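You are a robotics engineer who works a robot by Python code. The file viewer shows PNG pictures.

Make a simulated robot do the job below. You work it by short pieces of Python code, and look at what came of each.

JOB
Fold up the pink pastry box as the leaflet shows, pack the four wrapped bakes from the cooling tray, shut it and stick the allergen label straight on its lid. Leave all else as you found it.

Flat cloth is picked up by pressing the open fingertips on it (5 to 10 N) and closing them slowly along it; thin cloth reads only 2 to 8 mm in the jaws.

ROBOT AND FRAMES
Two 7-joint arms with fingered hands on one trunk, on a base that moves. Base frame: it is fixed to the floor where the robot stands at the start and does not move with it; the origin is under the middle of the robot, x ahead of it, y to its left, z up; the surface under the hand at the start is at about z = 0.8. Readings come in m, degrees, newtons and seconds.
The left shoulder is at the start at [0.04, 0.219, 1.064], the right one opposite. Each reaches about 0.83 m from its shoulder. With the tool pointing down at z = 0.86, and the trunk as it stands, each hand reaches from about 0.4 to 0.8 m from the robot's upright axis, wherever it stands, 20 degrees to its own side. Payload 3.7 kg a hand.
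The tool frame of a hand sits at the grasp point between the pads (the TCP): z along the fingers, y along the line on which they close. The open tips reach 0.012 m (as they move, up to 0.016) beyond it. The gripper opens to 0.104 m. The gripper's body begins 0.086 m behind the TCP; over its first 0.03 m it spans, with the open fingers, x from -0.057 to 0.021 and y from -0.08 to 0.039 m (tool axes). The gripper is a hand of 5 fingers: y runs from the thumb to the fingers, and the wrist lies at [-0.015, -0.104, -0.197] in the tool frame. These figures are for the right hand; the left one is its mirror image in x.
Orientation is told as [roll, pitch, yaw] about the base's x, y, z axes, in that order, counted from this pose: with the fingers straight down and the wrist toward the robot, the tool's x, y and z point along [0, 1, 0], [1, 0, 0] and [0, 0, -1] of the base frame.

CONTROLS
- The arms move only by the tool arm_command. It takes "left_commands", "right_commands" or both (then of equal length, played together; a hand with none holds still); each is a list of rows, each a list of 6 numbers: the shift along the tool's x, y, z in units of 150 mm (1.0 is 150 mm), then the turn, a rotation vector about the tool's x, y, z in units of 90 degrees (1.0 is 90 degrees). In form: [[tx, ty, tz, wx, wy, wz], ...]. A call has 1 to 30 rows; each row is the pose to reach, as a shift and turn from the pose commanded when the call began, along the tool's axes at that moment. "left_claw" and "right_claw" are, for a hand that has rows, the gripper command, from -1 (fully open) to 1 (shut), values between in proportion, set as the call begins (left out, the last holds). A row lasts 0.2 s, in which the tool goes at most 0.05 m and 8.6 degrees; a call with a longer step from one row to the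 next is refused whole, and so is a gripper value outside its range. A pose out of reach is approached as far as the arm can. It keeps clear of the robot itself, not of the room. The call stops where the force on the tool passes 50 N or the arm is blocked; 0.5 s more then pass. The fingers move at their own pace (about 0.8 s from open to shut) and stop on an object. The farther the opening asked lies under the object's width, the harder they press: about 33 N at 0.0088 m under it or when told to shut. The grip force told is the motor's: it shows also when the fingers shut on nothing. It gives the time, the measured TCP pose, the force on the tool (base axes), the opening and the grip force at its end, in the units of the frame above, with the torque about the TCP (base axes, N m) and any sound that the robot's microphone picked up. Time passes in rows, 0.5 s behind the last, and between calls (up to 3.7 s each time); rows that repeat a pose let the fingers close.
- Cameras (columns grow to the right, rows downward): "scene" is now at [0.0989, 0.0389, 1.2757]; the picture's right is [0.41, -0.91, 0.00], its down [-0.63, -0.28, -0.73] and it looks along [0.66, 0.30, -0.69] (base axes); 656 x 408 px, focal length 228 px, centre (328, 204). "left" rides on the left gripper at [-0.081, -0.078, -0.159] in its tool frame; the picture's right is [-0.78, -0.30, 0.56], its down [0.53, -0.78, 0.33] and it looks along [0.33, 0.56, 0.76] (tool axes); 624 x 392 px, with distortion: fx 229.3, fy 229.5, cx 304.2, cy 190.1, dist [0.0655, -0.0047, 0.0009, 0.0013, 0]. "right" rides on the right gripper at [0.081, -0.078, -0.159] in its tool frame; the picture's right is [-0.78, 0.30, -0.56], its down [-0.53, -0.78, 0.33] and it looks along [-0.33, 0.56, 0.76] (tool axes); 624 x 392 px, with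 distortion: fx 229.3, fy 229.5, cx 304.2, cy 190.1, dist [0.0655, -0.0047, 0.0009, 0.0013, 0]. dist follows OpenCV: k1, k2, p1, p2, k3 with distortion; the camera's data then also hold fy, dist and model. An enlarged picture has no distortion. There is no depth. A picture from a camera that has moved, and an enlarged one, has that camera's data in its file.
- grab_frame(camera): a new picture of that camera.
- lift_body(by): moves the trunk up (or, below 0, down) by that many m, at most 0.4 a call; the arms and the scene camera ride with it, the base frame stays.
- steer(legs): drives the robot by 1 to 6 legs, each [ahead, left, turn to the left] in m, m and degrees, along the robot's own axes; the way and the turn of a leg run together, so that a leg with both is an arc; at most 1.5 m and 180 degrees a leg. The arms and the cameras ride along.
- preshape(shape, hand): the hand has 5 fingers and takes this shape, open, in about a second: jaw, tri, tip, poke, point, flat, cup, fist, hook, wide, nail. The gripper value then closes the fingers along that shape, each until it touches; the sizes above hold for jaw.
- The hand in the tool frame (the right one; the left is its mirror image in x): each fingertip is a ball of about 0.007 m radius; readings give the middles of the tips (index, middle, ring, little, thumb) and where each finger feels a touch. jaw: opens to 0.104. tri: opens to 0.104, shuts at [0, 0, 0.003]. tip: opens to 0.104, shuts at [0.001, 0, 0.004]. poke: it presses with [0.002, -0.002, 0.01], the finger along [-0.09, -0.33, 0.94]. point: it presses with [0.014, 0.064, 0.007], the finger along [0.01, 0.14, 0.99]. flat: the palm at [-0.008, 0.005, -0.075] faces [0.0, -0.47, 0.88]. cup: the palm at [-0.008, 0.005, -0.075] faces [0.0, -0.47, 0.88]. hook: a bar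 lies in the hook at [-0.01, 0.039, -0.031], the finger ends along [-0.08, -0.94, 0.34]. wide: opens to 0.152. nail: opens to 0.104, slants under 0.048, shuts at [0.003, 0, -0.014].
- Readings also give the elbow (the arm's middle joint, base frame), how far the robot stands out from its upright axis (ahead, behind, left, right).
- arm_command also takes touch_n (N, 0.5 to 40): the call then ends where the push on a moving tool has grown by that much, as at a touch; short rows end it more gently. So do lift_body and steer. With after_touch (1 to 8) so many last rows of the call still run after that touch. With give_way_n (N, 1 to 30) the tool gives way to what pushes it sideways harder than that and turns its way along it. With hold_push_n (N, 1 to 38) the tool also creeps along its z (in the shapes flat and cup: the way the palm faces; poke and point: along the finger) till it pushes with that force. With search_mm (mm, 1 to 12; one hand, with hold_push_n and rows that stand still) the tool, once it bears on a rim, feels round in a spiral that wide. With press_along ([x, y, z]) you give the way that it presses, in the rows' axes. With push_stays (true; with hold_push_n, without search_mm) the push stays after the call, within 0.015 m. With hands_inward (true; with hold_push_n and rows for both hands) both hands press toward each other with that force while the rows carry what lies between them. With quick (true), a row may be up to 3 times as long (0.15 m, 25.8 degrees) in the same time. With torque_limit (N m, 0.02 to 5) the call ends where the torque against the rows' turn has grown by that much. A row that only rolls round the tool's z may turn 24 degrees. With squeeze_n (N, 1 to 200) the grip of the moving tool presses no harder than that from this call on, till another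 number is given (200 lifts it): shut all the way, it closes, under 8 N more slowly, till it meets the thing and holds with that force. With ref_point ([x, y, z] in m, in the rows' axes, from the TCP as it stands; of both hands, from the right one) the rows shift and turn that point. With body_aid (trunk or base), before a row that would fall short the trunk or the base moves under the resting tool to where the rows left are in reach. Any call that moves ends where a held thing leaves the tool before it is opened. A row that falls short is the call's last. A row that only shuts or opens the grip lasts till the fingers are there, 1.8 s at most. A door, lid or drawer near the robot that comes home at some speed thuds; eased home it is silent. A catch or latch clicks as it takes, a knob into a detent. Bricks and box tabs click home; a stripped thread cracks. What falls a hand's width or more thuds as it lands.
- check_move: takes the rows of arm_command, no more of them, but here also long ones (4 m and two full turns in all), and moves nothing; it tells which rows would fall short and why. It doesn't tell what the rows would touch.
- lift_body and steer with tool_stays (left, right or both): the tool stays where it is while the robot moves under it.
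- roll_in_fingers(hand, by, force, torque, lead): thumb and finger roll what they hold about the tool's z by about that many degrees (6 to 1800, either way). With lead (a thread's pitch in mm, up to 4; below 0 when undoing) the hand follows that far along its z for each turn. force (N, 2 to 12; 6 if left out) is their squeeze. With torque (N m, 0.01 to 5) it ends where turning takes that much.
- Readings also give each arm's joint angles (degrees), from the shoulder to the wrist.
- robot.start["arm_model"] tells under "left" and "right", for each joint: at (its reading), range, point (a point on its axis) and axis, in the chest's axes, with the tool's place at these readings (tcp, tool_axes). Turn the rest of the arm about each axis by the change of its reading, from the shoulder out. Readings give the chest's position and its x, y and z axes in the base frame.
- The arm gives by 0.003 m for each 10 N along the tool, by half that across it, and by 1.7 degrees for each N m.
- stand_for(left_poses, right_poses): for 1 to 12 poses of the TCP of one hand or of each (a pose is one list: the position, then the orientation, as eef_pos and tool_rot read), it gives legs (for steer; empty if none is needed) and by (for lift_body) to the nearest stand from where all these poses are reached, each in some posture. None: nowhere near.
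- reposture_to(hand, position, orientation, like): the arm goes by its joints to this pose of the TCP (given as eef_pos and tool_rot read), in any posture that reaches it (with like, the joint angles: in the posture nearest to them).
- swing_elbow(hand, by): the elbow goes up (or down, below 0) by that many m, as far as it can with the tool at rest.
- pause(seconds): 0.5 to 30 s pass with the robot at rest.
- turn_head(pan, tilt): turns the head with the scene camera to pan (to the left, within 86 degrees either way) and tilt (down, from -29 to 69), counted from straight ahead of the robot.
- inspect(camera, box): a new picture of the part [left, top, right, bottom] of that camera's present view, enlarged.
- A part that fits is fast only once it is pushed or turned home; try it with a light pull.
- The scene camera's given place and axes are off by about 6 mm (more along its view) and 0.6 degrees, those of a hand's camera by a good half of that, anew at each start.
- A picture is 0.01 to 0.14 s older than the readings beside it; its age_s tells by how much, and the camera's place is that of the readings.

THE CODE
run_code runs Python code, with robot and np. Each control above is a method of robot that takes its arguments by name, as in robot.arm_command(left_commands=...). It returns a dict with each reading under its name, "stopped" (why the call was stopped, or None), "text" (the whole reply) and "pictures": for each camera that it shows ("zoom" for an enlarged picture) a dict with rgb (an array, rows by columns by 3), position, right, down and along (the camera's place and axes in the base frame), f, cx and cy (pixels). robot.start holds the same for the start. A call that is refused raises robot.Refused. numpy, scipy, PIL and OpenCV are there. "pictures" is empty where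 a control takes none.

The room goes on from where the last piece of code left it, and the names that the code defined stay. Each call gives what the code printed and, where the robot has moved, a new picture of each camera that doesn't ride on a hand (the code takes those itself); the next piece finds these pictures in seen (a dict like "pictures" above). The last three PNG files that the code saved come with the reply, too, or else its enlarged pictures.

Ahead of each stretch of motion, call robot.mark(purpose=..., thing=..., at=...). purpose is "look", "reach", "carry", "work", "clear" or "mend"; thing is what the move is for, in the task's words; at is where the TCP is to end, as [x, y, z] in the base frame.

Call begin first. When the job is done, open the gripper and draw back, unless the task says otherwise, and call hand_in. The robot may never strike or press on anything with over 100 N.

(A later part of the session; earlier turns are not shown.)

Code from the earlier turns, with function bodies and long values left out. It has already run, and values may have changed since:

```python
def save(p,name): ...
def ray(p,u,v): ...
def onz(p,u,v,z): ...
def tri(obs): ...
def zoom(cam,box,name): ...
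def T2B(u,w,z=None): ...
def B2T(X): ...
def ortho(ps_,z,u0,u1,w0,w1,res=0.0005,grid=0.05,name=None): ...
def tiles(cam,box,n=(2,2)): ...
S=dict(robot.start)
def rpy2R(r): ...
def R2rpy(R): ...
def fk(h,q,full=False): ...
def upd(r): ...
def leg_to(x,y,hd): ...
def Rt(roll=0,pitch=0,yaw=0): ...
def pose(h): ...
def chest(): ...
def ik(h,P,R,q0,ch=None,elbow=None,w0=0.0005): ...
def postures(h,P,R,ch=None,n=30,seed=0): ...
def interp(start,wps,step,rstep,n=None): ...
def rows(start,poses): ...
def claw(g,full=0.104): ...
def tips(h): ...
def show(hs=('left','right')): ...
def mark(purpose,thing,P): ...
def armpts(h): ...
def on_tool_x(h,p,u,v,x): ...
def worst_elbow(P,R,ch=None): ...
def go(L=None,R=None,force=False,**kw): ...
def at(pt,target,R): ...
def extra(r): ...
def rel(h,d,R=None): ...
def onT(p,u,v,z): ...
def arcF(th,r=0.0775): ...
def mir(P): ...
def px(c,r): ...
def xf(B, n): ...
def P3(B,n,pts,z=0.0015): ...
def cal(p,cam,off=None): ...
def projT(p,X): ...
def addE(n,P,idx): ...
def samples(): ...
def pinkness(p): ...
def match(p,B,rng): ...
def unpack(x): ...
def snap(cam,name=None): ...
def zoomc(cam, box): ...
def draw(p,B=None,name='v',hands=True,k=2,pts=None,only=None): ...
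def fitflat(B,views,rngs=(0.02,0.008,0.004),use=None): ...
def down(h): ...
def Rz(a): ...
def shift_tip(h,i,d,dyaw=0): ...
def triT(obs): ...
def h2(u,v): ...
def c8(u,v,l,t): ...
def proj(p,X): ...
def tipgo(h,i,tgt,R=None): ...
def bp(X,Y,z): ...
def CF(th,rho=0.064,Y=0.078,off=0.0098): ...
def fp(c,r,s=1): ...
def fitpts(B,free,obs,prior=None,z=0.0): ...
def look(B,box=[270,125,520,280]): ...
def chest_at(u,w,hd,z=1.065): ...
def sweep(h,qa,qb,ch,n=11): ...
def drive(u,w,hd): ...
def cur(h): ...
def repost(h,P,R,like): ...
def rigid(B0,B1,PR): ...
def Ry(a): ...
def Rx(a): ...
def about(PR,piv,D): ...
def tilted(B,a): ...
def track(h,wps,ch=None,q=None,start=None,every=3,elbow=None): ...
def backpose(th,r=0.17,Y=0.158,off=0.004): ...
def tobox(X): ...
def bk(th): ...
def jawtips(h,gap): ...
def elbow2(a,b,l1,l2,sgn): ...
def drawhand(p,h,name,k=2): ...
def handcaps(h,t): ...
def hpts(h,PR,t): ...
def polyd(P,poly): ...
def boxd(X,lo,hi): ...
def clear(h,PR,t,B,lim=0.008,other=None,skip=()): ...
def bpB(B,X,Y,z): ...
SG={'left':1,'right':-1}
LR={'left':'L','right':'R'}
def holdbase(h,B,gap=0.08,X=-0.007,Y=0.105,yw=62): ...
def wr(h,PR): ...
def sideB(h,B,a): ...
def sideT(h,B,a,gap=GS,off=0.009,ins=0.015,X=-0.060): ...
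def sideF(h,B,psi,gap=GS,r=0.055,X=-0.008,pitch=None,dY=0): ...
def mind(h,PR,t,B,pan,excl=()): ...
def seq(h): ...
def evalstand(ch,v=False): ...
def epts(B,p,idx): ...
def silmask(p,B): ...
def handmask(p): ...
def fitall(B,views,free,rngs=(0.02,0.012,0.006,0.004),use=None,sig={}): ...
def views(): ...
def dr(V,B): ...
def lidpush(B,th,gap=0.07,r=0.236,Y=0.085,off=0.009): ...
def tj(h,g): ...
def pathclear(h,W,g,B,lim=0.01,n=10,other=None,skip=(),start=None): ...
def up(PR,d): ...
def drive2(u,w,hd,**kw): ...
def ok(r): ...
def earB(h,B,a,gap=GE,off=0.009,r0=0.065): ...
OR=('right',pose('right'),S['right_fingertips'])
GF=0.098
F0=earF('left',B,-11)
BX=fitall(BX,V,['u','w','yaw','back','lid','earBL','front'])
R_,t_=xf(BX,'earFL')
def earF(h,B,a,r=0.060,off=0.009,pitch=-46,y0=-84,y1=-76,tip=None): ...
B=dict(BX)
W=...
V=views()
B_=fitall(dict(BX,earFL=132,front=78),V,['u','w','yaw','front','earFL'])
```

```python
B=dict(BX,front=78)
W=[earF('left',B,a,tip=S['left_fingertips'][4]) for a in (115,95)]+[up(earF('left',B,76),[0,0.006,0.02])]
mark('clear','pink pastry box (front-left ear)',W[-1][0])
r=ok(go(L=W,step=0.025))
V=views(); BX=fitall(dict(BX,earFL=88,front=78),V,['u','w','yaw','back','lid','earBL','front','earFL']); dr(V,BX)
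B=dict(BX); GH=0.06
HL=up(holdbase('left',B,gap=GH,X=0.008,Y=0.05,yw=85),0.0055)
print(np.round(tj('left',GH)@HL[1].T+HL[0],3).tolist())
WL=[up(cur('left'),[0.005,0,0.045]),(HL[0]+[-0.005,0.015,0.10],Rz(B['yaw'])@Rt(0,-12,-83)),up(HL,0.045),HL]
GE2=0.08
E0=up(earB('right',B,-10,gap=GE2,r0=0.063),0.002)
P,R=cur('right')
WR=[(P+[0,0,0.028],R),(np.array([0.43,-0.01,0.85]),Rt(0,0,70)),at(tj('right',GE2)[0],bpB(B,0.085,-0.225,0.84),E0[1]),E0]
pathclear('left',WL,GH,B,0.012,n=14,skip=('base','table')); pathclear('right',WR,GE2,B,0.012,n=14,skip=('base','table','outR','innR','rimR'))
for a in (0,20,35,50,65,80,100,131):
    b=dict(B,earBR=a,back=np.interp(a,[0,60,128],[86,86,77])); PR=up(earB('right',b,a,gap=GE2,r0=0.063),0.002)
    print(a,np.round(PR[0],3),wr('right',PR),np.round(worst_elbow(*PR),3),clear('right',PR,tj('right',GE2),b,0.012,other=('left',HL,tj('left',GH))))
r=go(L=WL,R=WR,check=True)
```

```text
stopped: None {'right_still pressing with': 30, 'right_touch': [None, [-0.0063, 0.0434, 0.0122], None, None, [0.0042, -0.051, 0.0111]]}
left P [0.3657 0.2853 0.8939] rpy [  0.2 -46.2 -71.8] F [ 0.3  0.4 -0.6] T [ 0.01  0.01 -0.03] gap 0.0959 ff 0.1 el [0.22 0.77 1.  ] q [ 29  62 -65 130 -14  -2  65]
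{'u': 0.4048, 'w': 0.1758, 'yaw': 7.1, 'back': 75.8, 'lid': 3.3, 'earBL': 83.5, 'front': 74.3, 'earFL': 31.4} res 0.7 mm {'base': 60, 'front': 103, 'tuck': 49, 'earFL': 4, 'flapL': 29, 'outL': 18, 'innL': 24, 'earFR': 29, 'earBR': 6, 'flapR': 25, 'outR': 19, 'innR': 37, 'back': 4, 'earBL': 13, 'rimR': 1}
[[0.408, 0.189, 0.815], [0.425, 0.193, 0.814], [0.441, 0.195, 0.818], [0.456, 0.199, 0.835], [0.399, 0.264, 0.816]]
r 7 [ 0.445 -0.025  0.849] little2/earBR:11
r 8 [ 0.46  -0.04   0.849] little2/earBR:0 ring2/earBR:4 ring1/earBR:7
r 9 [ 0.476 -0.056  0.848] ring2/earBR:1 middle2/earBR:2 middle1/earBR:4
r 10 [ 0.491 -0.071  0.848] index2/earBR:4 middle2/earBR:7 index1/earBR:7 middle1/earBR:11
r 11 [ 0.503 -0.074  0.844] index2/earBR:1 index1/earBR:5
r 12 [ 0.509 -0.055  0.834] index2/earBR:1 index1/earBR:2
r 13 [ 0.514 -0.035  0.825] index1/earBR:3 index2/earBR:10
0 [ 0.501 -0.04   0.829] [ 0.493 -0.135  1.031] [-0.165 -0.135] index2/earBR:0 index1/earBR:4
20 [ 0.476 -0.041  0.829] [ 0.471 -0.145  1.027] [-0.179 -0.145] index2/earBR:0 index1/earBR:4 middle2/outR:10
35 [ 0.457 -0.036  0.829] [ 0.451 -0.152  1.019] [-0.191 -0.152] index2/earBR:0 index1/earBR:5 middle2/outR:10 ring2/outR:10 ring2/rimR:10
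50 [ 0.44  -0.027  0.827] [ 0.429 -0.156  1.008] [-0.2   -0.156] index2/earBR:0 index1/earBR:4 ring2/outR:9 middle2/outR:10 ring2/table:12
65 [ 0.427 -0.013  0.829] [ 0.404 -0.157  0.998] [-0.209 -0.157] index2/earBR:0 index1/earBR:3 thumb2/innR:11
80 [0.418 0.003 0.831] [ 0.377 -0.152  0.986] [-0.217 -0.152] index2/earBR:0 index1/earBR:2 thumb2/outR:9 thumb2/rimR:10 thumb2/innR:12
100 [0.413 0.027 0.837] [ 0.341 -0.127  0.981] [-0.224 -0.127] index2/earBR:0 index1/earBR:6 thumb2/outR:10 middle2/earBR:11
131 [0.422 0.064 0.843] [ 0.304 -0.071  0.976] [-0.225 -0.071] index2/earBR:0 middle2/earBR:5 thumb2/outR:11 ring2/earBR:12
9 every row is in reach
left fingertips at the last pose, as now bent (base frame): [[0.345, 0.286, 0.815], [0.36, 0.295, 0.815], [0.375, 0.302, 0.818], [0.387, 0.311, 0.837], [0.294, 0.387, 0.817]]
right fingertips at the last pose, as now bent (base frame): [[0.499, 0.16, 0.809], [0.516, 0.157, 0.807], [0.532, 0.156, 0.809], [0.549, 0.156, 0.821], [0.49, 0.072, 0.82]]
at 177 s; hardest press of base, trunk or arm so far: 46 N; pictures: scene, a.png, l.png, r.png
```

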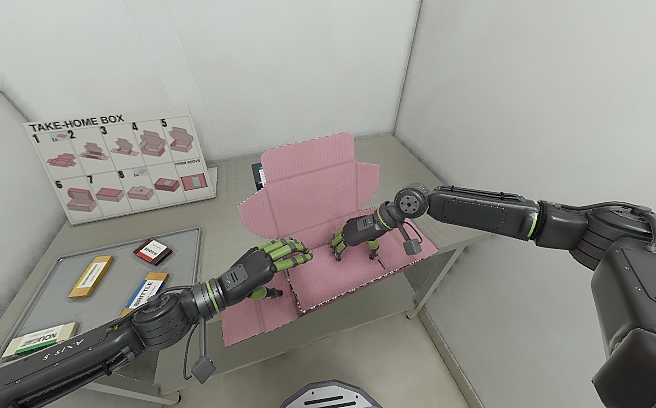

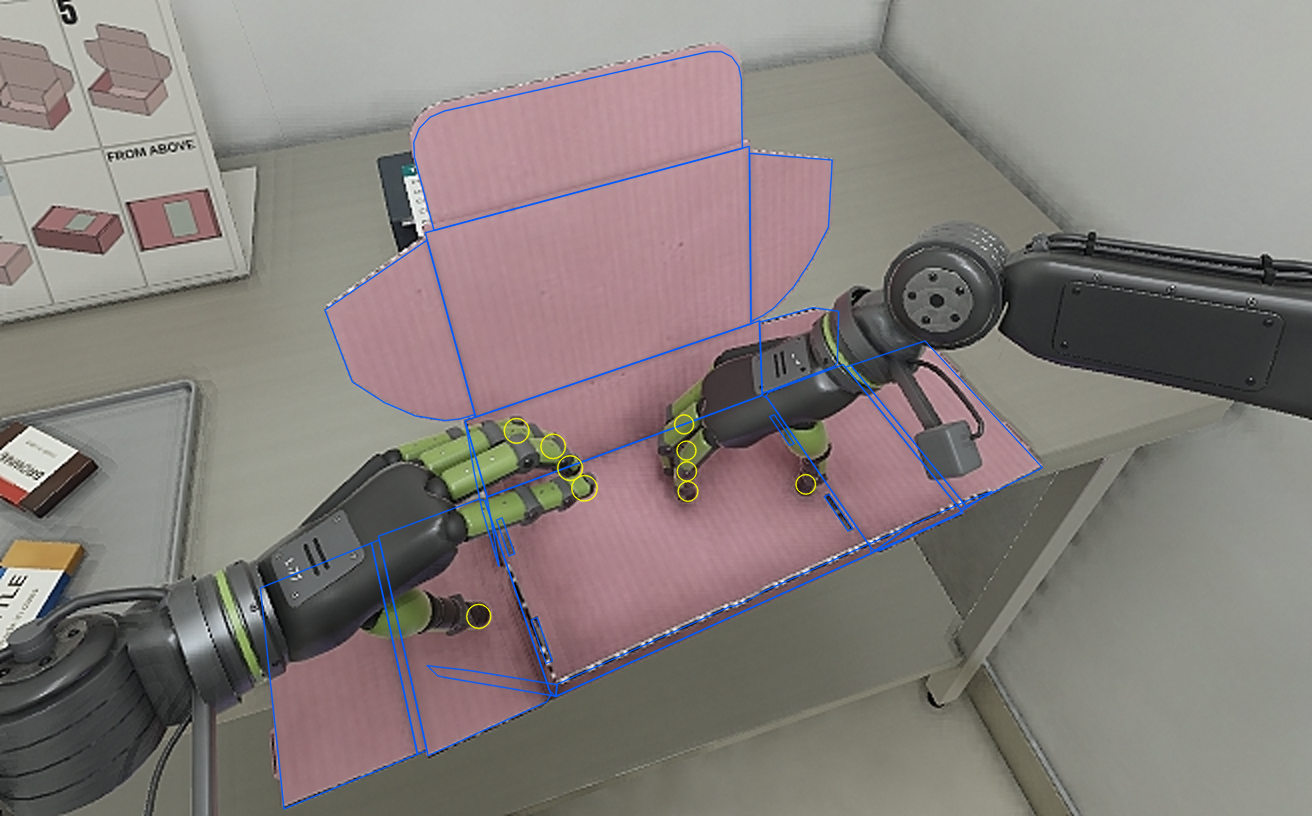

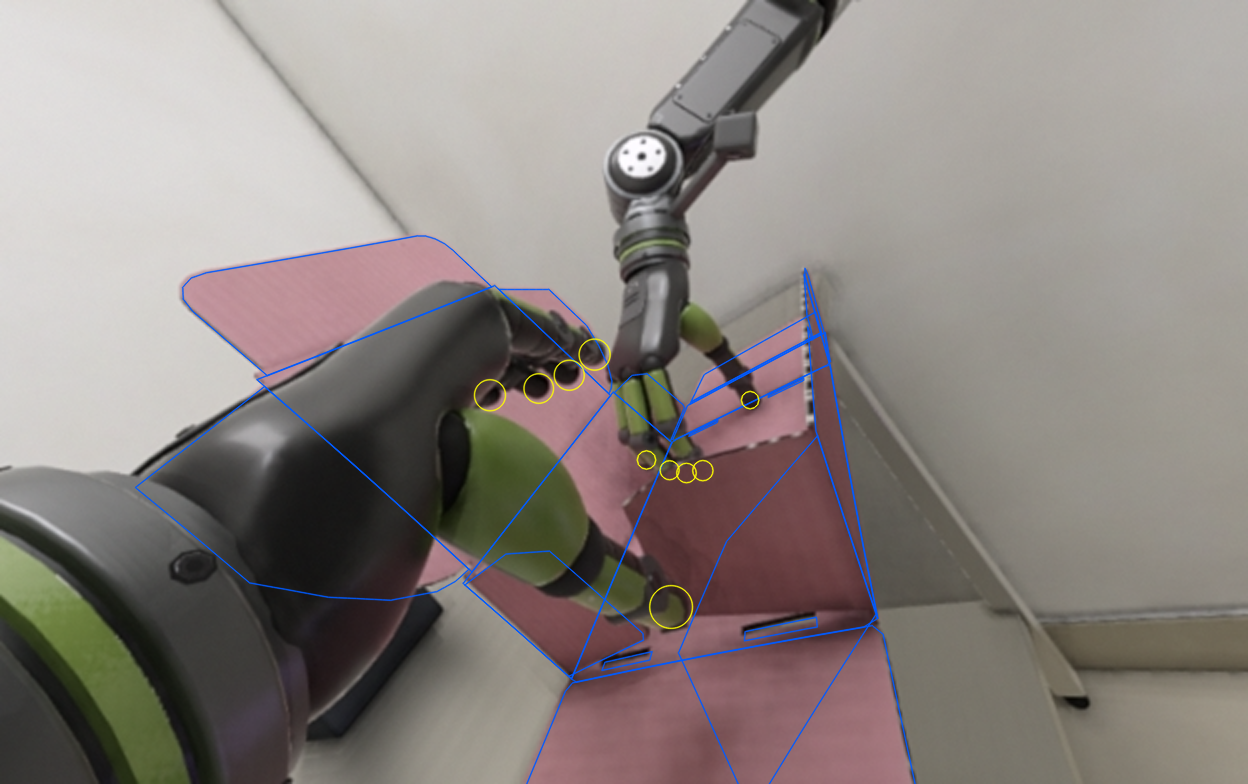

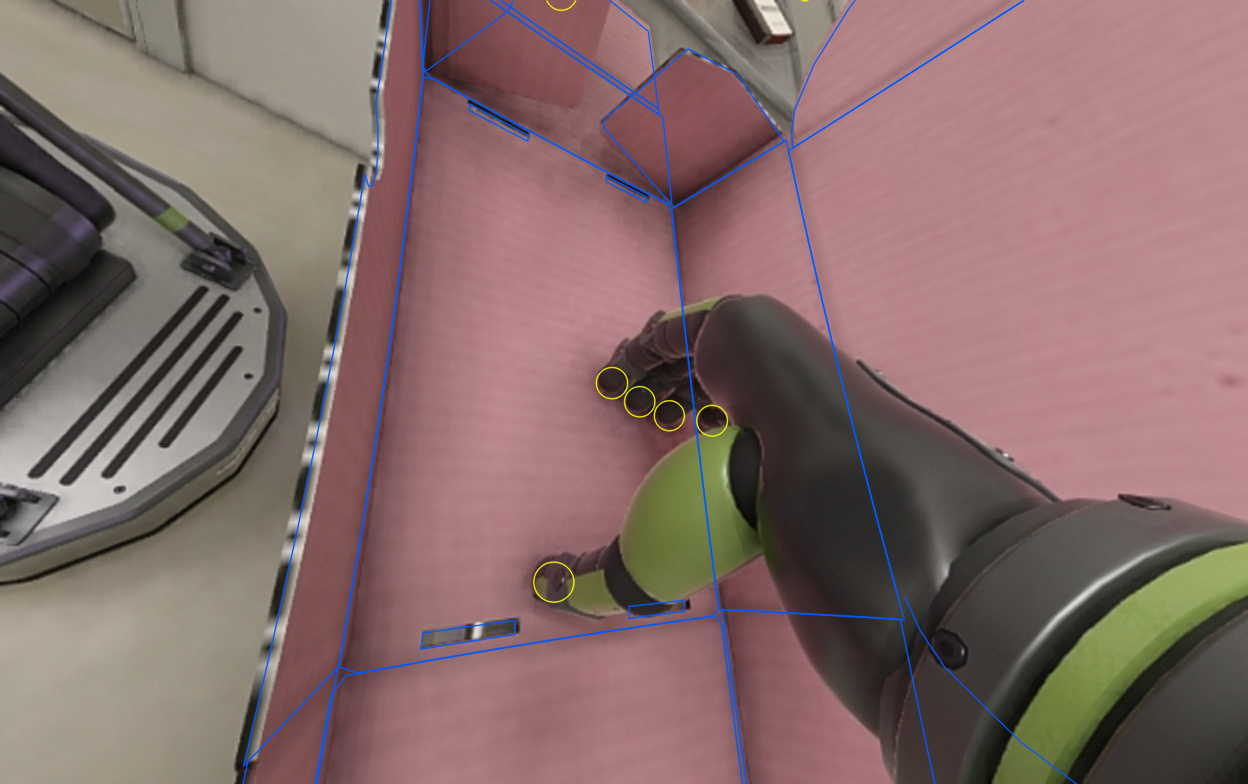

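```python
BX=fitpts(dict(BX,earFL=92),['earFL'],[(V[1],'earFL',(-0.1383,0.1964),(622,507)),(V[1],'earFL',(-0.1512,0.1699),(690,463)),(V[2],'earFL',(-0.0851,0.1964),(579,103))])
B=dict(BX)
E0=up(earB('right',dict(B,back=76),-9,gap=GE2,r0=0.063),0.002); E0=at(tj('right',GE2)[0],E0[0]+E0[1]@tj('right',GE2)[0],Ry(8)@E0[1]); E0=up(E0,0.004)
P,R=cur('right')
WR=[(P+[0,0,0.028],R),(np.array([0.425,-0.03,0.85]),Rt(0,0,70)),at(tj('right',GE2)[0],bpB(B,0.06,-0.228,0.84),Rt(10,0,66)),at(tj('right',GE2)[0],bpB(B,0.104,-0.218,0.832),E0[1]),E0]
pathclear('left',WL,GH,B,0.012,n=14,skip=('base','table')); pathclear('right',WR,GE2,B,0.012,n=18,skip=('base','outR','innR','rimR'))
r=go(L=WL,R=WR,step=0.033,check=True)
```

```text
{'earFL': 87.5} [2.  7.5 2.6]
l 0 [0.368 0.285 0.914] thumb2/earFL:5
r 14 [ 0.503 -0.079  0.842] index2/earBR:6 index1/earBR:7
r 16 [ 0.517 -0.054  0.836] index2/earBR:8
r 17 [ 0.514 -0.036  0.832] index2/earBR:8 index1/earBR:10 middle2/table:10 ring2/table:10
11 every row is in reach
left fingertips at the last pose, as now bent (base frame): [[0.345, 0.286, 0.815], [0.36, 0.295, 0.815], [0.375, 0.302, 0.818], [0.387, 0.311, 0.837], [0.294, 0.387, 0.817]]
right fingertips at the last pose, as now bent (base frame): [[0.499, 0.16, 0.814], [0.515, 0.157, 0.81], [0.531, 0.155, 0.81], [0.55, 0.156, 0.819], [0.491, 0.072, 0.829]]
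at 177 s; hardest press of base, trunk or arm so far: 46 N; pictures: scene
```

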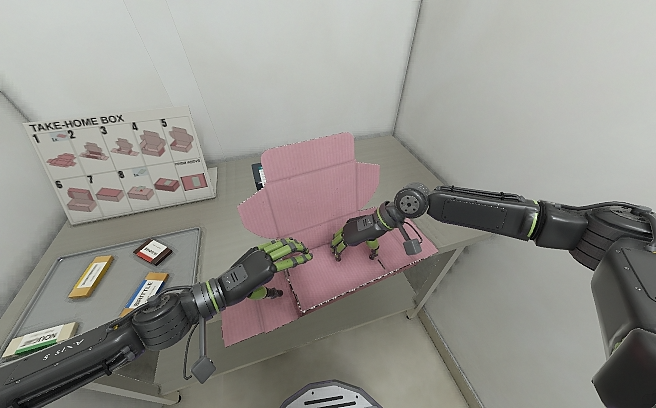

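```python
P,R=cur('left')
WL=[(P+[0.006,0.012,0.04],Rt(0,-38,-58)),(HL[0]+[-0.018,0.02,0.10],Rt(0,-10,-56)),(HL[0]+[-0.004,0.002,0.065],Rt(0,0,-70)),up(HL,0.03),HL]
pathclear('left',WL,GH,B,0.012,n=14,skip=('base','table')); q=track('left',WL,every=2)
r=go(L=WL,R=WR,step=0.033,check=True)
```

```text
l 0 [0.368 0.289 0.908] thumb2/earFL:9
[ 31  63 -66 134 -12  -9  65] err 0.000 0.0 el [0.22 0.77 1.01] wr [0.303 0.491 0.973] cam [0.23  0.413 0.964]
[ 38  64 -70 141  -5 -24  63] err 0.000 0.0 el [0.23 0.77 1.03] wr [0.285 0.483 1.007] cam [0.222 0.398 0.995]
[ 47  61 -74 144   7 -37  58] err 0.000 0.0 el [0.26 0.76 1.03] wr [0.282 0.465 1.036] cam [0.223 0.378 1.019]
[ 57  55 -77 142  21 -48  53] err 0.000 0.0 el [0.29 0.73 1.04] wr [0.293 0.437 1.058] cam [0.234 0.351 1.035]
[ 64  47 -79 138  32 -57  51] err 0.000 0.0 el [0.33 0.7  1.05] wr [0.307 0.405 1.077] cam [0.247 0.322 1.049]
[ 69  40 -80 133  42 -64  49] err 0.000 0.0 el [0.35 0.66 1.06] wr [0.323 0.372 1.093] cam [0.262 0.291 1.061]
[ 72  37 -81 126  50 -62  40] err 0.000 0.0 el [0.36 0.65 1.06] wr [0.348 0.355 1.089] cam [0.278 0.283 1.054]
[ 73  34 -83 119  59 -60  29] err 0.000 0.0 el [0.37 0.63 1.07] wr [0.374 0.337 1.083] cam [0.295 0.276 1.045]
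[ 72  33 -85 114  63 -56  18] err 0.000 0.0 el [0.37 0.62 1.06] wr [0.392 0.332 1.06 ] cam [0.306 0.281 1.022]
[ 69  33 -87 111  64 -52  12] err 0.000 0.0 el [0.37 0.62 1.05] wr [0.399 0.331 1.03 ] cam [0.311 0.286 0.992]
[ 68  32 -88 110  62 -51  12] err 0.000 0.0 el [0.37 0.62 1.04] wr [0.399 0.331 1.016] cam [0.311 0.286 0.978]
11 every row is in reach
left fingertips at the last pose, as now bent (base frame): [[0.345, 0.286, 0.815], [0.36, 0.295, 0.815], [0.375, 0.302, 0.818], [0.387, 0.311, 0.837], [0.294, 0.387, 0.817]]
right fingertips at the last pose, as now bent (base frame): [[0.499, 0.16, 0.814], [0.515, 0.157, 0.81], [0.531, 0.155, 0.81], [0.55, 0.156, 0.819], [0.491, 0.072, 0.829]]
at 177 s; hardest press of base, trunk or arm so far: 46 N; pictures: scene
```

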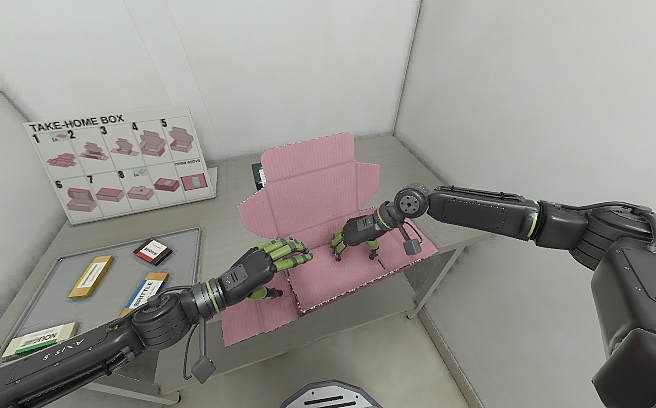

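```python
mark('reach','pink pastry box (back-right ear)',E0[0])
r=ok(go(L=WL,R=WR,lg=GH,rg=GE2+0.002,step=0.033))
r=go(L=rel('left',[0,0,0]),hold=3,hold_push_n=28,press_along=down('left'),push_stays=True)
V=views(); BX=fitall(BX,V,['u','w','yaw','back','lid','front']); dr(V,BX)
R_,t_=xf(BX,'earBR'); print(np.round((tips('right')-t_)@R_,4))
```

```text
left P [0.4099 0.2224 0.8198] rpy [ -0.3   0.4 -77.6] F [-0.1  1.1  0.1] T [-0.   -0.04 -0.03] gap 0.0607 ff 0.0 el [0.38 0.62 1.06] q [ 73  32 -93 110  63 -48  15]
right P [ 0.5134 -0.0388  0.8246] rpy [13.5 10.2 63.5] F [ 0.2  0.  -0.4] T [ 0.06  0.   -0.01] gap 0.082 ff 0.1 el [ 0.25 -0.13  1.09] q [ 78  36 -88  49 116 -77 -60]
stopped: None {'left_mean force': [-0.46, 1.48, 15.6], 'left_still pressing with': 28, 'left_touch': [[-0.0106, 0.0367, 0.0115], [0.0089, 0.034, 0.0111], None, None, [-0.0038, -0.0452, 0.0103]], 'right_mean force': [0.08, 0.04, 0.09]}
left P [0.4101 0.222  0.8139] rpy [  0.   -0.1 -77.6] F [-0.9  3.5 27.3] T [ 0.19  0.12 -0.01] gap 0.059 ff 0.1 el [0.38 0.62 1.05] q [ 72  31 -93 108  63 -47  14]
{'u': 0.4048, 'w': 0.1759, 'yaw': 7.1, 'back': 77.6, 'lid': -2.5, 'front': 74.8} res 0.5 mm {'base': 30, 'front': 51, 'lid': 1, 'tuck': 34, 'flapL': 9, 'outL': 21, 'innL': 33, 'earFR': 18, 'earBR': 31, 'flapR': 20, 'outR': 13, 'innR': 90, 'earFL': 3}
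[[ 0.0987 -0.1813 -0.0196]
 [ 0.0972 -0.191  -0.034 ]
 [ 0.1    -0.1998 -0.0482]
 [ 0.114  -0.2076 -0.0617]
 [ 0.1037 -0.2645  0.0295]]
at 182 s; hardest press of base, trunk or arm so far: 46 N; pictures: scene, a.png, l.png, r.png
```

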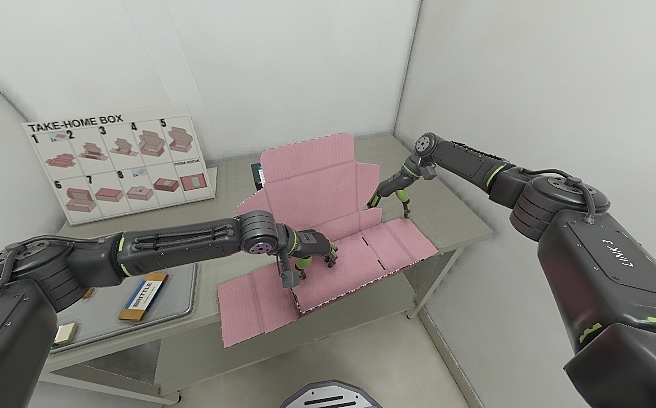

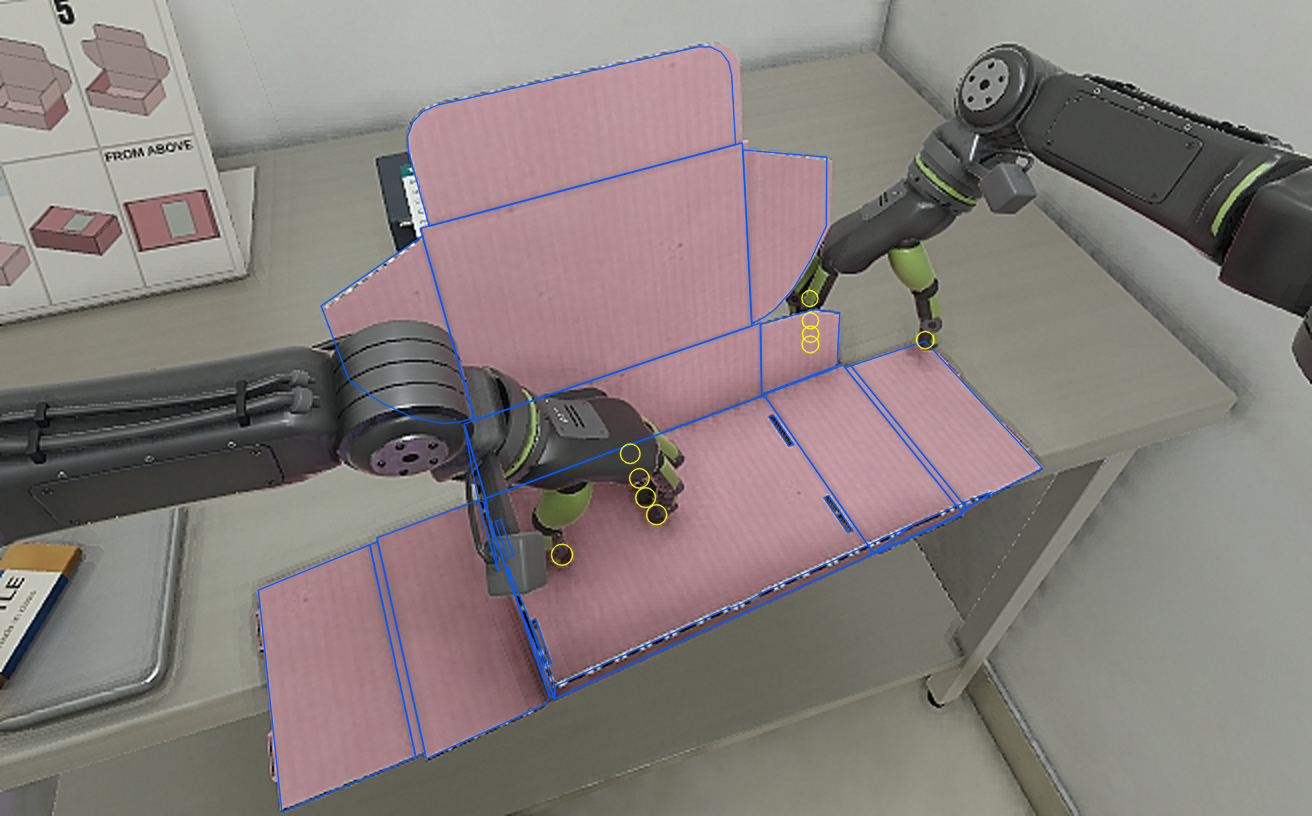

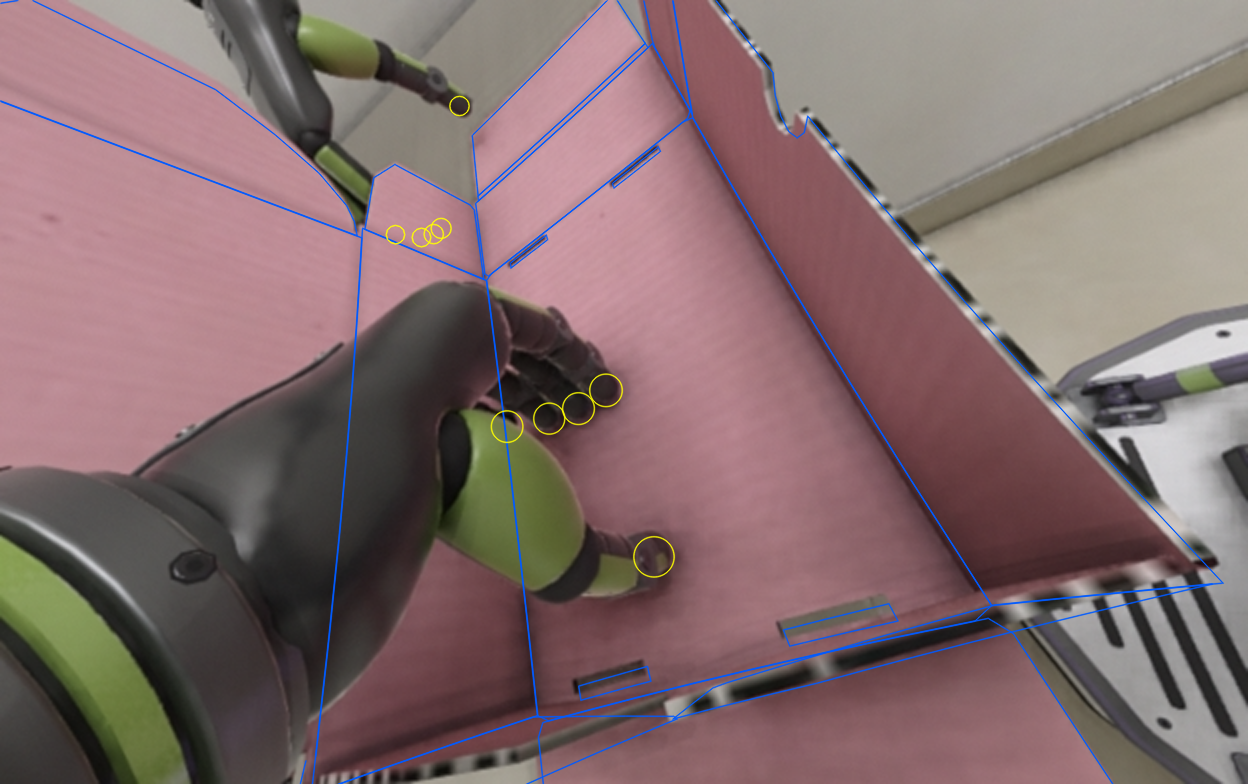

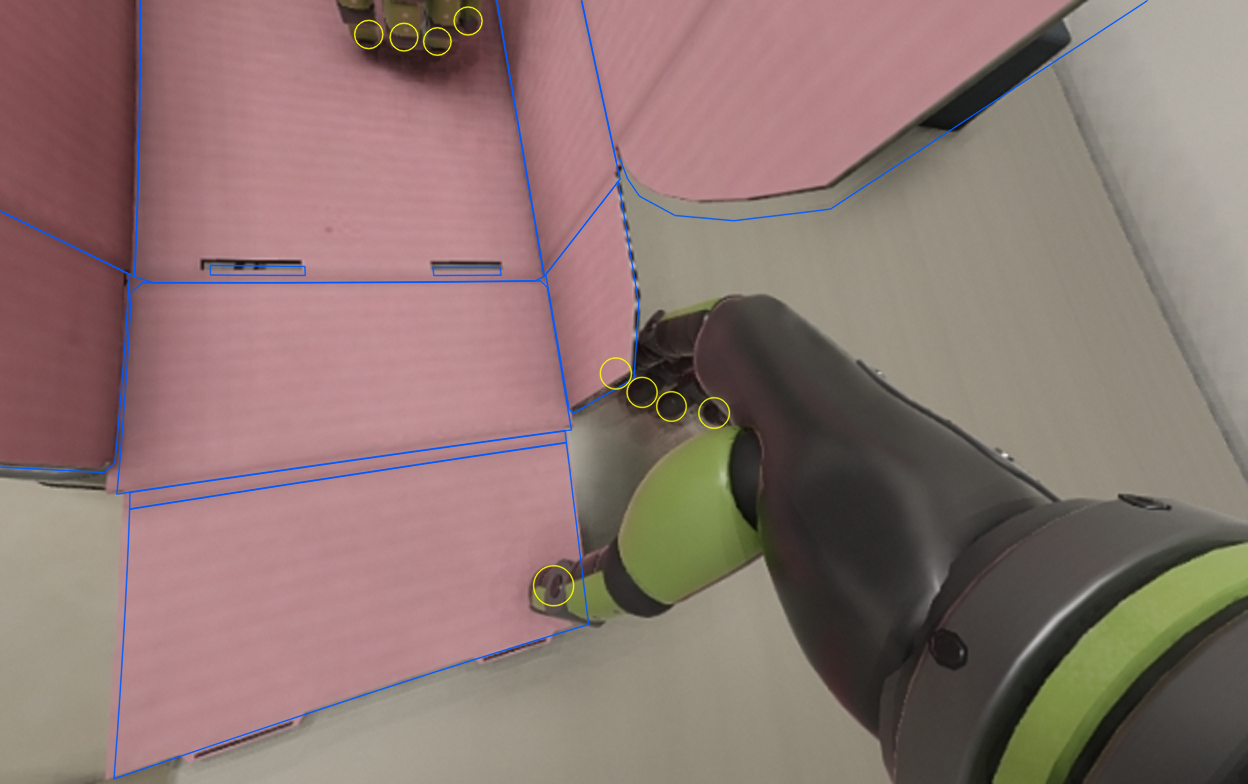

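```python
B=dict(BX)
def eb(a,dz=0.001): return up(earB('right',dict(B,back=np.interp(a,[-5,10,50,130],[78,83,84,75])),a,gap=GE2,r0=0.063),dz)
W=[(eb(-2)[0]+[0,0,0.001],Ry(5)@eb(-2)[1])]+[eb(a,-0.001 if a<60 else 0.001) for a in (10,22,35,50,65,80,95,110,122,133)]
r=go(R=W,step=0.012,rstep=4,check=True)
mark('work','pink pastry box (back-right ear)',W[-1][0])
r=ok(go(R=W,step=0.012,rstep=4))
V=views(); B_=fitall(dict(BX,earBR=130,back=76),V,['u','w','yaw','back','lid']); dr(V,B_)
```

```text
16 every row is in reach
right fingertips at the last pose, as now bent (base frame): [[0.406, 0.226, 0.858], [0.42, 0.217, 0.856], [0.433, 0.206, 0.858], [0.444, 0.191, 0.869], [0.355, 0.154, 0.818]]
stopped: None {'left_still pressing with': 28, 'left_touch': [[-0.0096, 0.0392, 0.0116], [0.0079, 0.043, 0.0113], None, None, [-0.0033, -0.0467, 0.011]], 'right_touch': [[0.0112, 0.0515, 0.0093], None, None, None, None]}
right P [0.419  0.066  0.8429] rpy [  9.3 -24.7  32.9] F [-1.2  0.1  0.3] T [ 0.04 -0.02  0.  ] gap 0.0806 ff 0.0 el [ 0.09 -0.23  1.11] q [  75   70 -107  114   87   -2   -7]
{'u': 0.4052, 'w': 0.1765, 'yaw': 7.1, 'back': 75.7, 'lid': -0.8} res 0.8 mm {'base': 58, 'front': 81, 'back': 6, 'lid': 1, 'tuck': 40, 'flapL': 10, 'outL': 21, 'innL': 43, 'earFR': 19, 'earBR': 15, 'flapR': 53, 'outR': 15, 'innR': 32, 'earFL': 6}
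at 186 s; hardest press of base, trunk or arm so far: 46 N; pictures: scene, a.png, l.png, r.png
```

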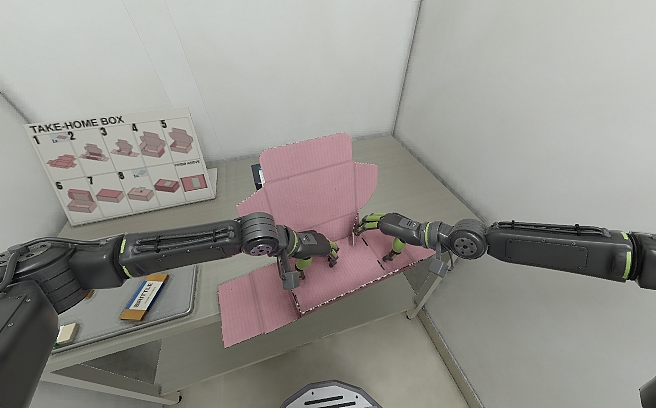

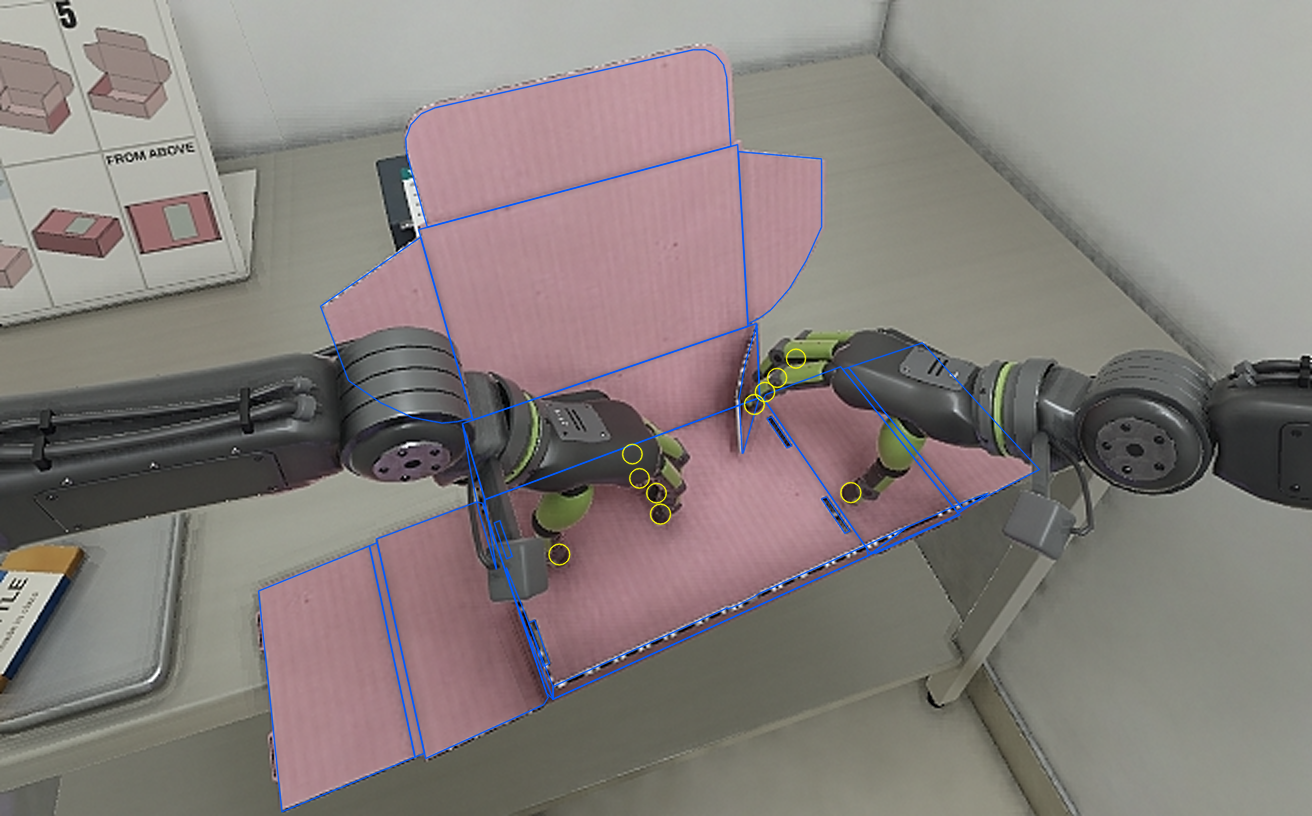

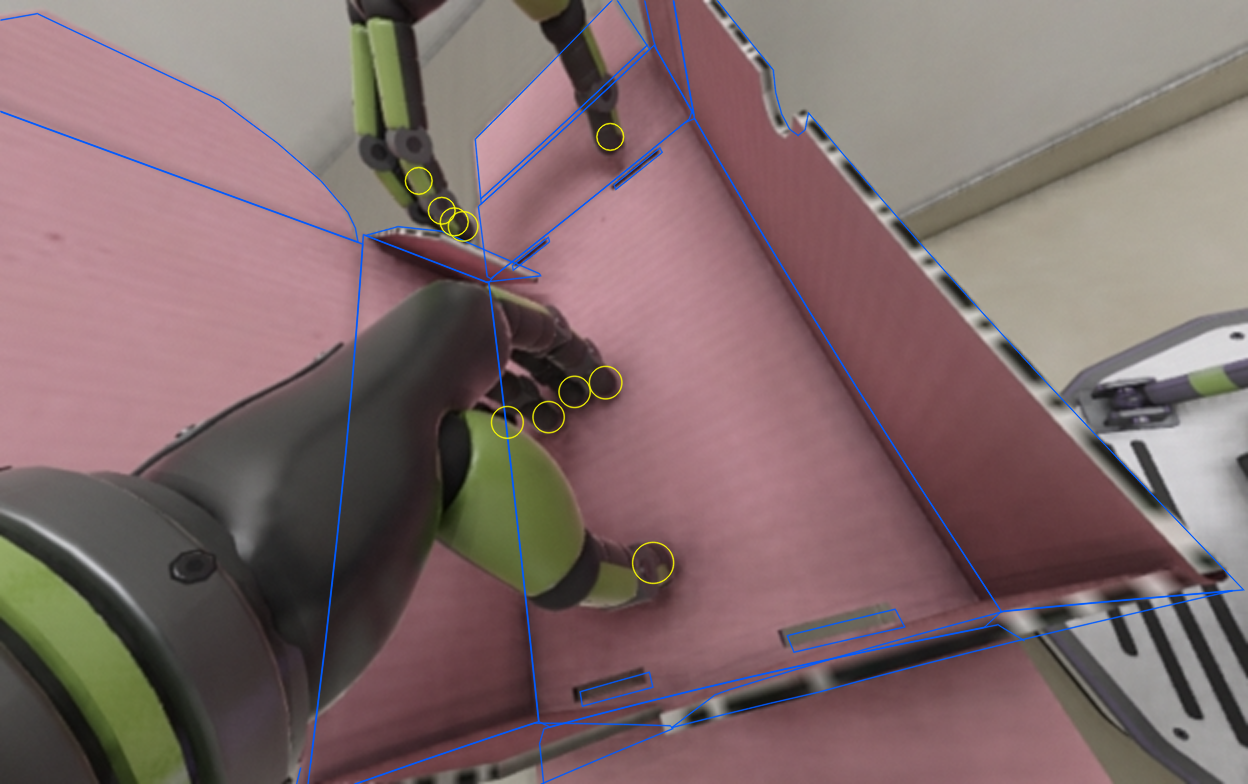

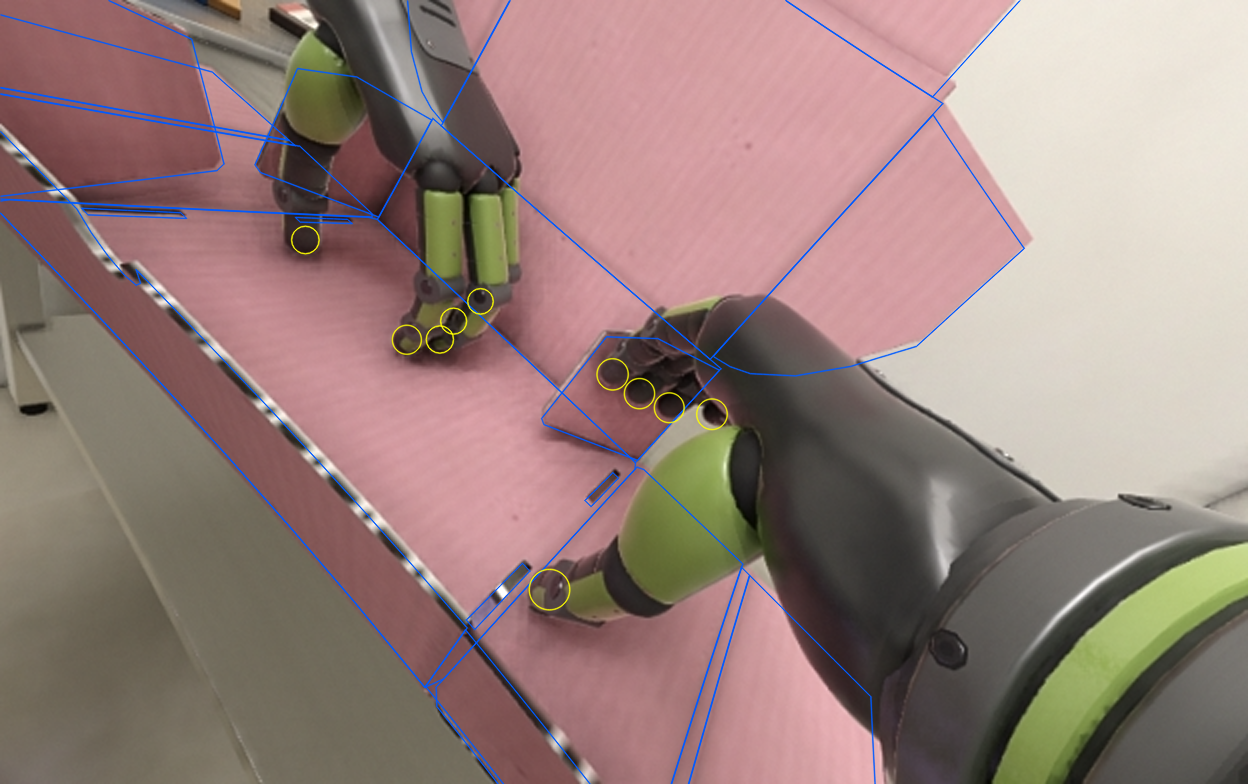

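```python
BX.update(earBR=88,back=76,lid=0); B=dict(BX); GR=0.082; TH_R=tj('right',GR)[4]; OL=('left',pose('left'),S['left_fingertips'])
def ef(a,fr=None): return earF('right',dict(B,front=np.interp(a,[-5,10,60,130],[75,82,84,75]) if fr is None else fr),a,pitch=-52,y0=55,y1=66,tip=TH_R)
def earF(h,B,a,r=0.060,off=0.009,pitch=-46,y0=84,y1=76,tip=None):
    s=SG[h]; n='earF'+LR[h]; b=dict(B); b[n]=a; zz=np.interp(a,[60,110],[0.017,0.026])
    c=P3(b,n,(-0.0795-zz,s*(0.1209+r)),-off)[0]
    yw=np.interp(a,[0,128],[y0,y1])
    return at(tj(h,GF)[4] if tip is None else tip,c,Rz(B['yaw'])@Rt(0,pitch,-s*yw))
for a in (-12,0,20,40,60,80,100,115,133):
    b=dict(B,earFR=max(a,0),front=np.interp(a,[-5,10,60,130],[75,82,84,75])); PR=ef(a)
    print(a,np.round(PR[0],3),wr('right',PR),np.round(worst_elbow(*PR),3),clear('right',PR,tj('right',GR),b,0.015,other=OL))
F0=ef(-13)
W=[eb(112,0.003),eb(92,0.005),up(eb(72),[0,-0.014,0.012]),at(TH_R,bpB(B,-0.06,-0.24,0.83),Rz(B['yaw'])@Rt(8,-32,48)),at(TH_R,bpB(B,-0.106,-0.218,0.828),Rz(B['yaw'])@Rt(0,-50,55)),F0]
pathclear('right',W,GR,B,0.01,n=18,other=OL); print(np.array([worst_elbow(*p) for p in interp(cur('right'),W,0.03,6,12)]).min(0)); r=go(R=W,step=0.03,check=True)
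```

```text
-12 [0.336 0.012 0.852] [ 0.247 -0.189  0.892] [-0.233 -0.189] thumb2/earFR:12
0 [0.349 0.01  0.856] [ 0.26  -0.191  0.895] [-0.232 -0.191] thumb2/earFR:0 thumb2/outR:10 thumb1/earFR:13 thenar/earFR:14
20 [0.37  0.014 0.86 ] [ 0.287 -0.19   0.899] [-0.228 -0.19 ] thumb2/earFR:0 thumb2/outR:9 thumb1/outR:12 thumb1/rimR:13 thumb2/rimR:14 thumb1/innR:14
40 [0.388 0.024 0.862] [ 0.311 -0.182  0.901] [-0.223 -0.182] thumb2/earFR:0 thumb2/outR:12 thumb1/outR:14 thumb2/table:15
60 [0.402 0.04  0.863] [ 0.331 -0.168  0.903] [-0.218 -0.168] thumb2/earFR:0 thumb2/outR:13
80 [0.407 0.06  0.87 ] [ 0.342 -0.15   0.91 ] [-0.215 -0.15 ] thumb2/earFR:0
100 [0.404 0.081 0.877] [ 0.346 -0.131  0.916] [-0.213 -0.131] thumb2/earFR:0
115 [0.398 0.097 0.88 ] [ 0.344 -0.117  0.919] [-0.212 -0.117] thumb2/earFR:0 thumb1/earFR:14
133 [0.386 0.113 0.879] [ 0.337 -0.102  0.919] [-0.213 -0.102] thumb2/earFR:0 thumb1/earFR:8 thenar/earFR:13
r 0 [0.418 0.054 0.843] ring2/earBR:-6 middle2/earBR:0 middle1/earBR:6 ring1/earBR:9
r 1 [0.417 0.042 0.843] middle2/earBR:-9 middle1/earBR:2 ring2/earBR:3 index2/earBR:5
r 2 [0.416 0.029 0.841] index2/earBR:-6 middle2/earBR:-1 index1/earBR:4 middle1/earBR:5
r 3 [0.417 0.015 0.84 ] index2/earBR:-2 index1/earBR:5
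[-0.2349 -0.2254]
12 every row is in reach
right fingertips at the last pose, as now bent (base frame): [[0.318, 0.144, 0.887], [0.336, 0.141, 0.886], [0.351, 0.136, 0.889], [0.365, 0.121, 0.899], [0.315, 0.083, 0.811]]
at 186 s; hardest press of base, trunk or arm so far: 46 N; pictures: scene
```

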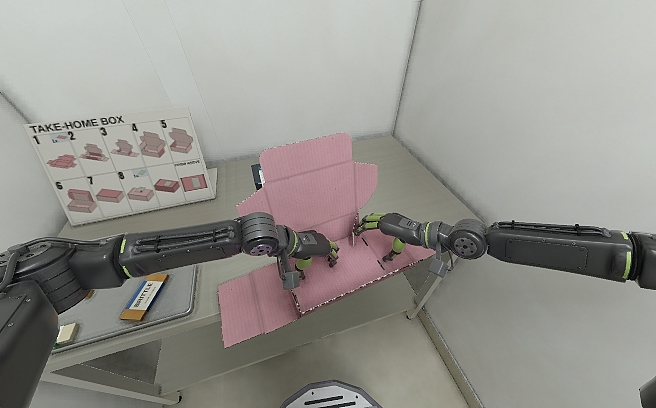

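```python
mark('reach','pink pastry box (front-right ear)',F0[0])
r=ok(go(R=W,step=0.03))
V=views(); BX=fitall(BX,V,['u','w','yaw','back','lid','front']); dr(V,BX)
R_,t_=xf(BX,'earFR'); print(np.round((tips('right')-t_)@R_,4))
```

```text
stopped: None {'left_still pressing with': 28, 'left_touch': [None, [0.0078, 0.0392, 0.012], None, None, [-0.0047, -0.0445, 0.0113]]}
right P [0.3384 0.0106 0.8512] rpy [ -0.3 -51.5  62.6] F [0.2 0.2 0.1] T [-0.03 -0.01  0.02] gap 0.082 ff 0.0 el [-0.03 -0.11  0.89] q [ -7  38  10  96 126 -76 -87]
{'u': 0.4043, 'w': 0.1763, 'yaw': 7.2, 'back': 74.6, 'lid': 2.8, 'front': 74.1} res 0.7 mm {'base': 39, 'front': 94, 'tuck': 53, 'flapL': 14, 'outL': 30, 'innL': 49, 'earFR': 20, 'earBR': 9, 'flapR': 48, 'outR': 19, 'innR': 60, 'earFL': 18, 'lid': 2}
[[-0.1587 -0.1255  0.0298]
 [-0.1556 -0.1352  0.0436]
 [-0.1551 -0.1467  0.056 ]
 [-0.1629 -0.1644  0.0641]
 [-0.0948 -0.1794 -0.0183]]
at 192 s; hardest press of base, trunk or arm so far: 46 N; pictures: scene, a.png, l.png, r.png
```

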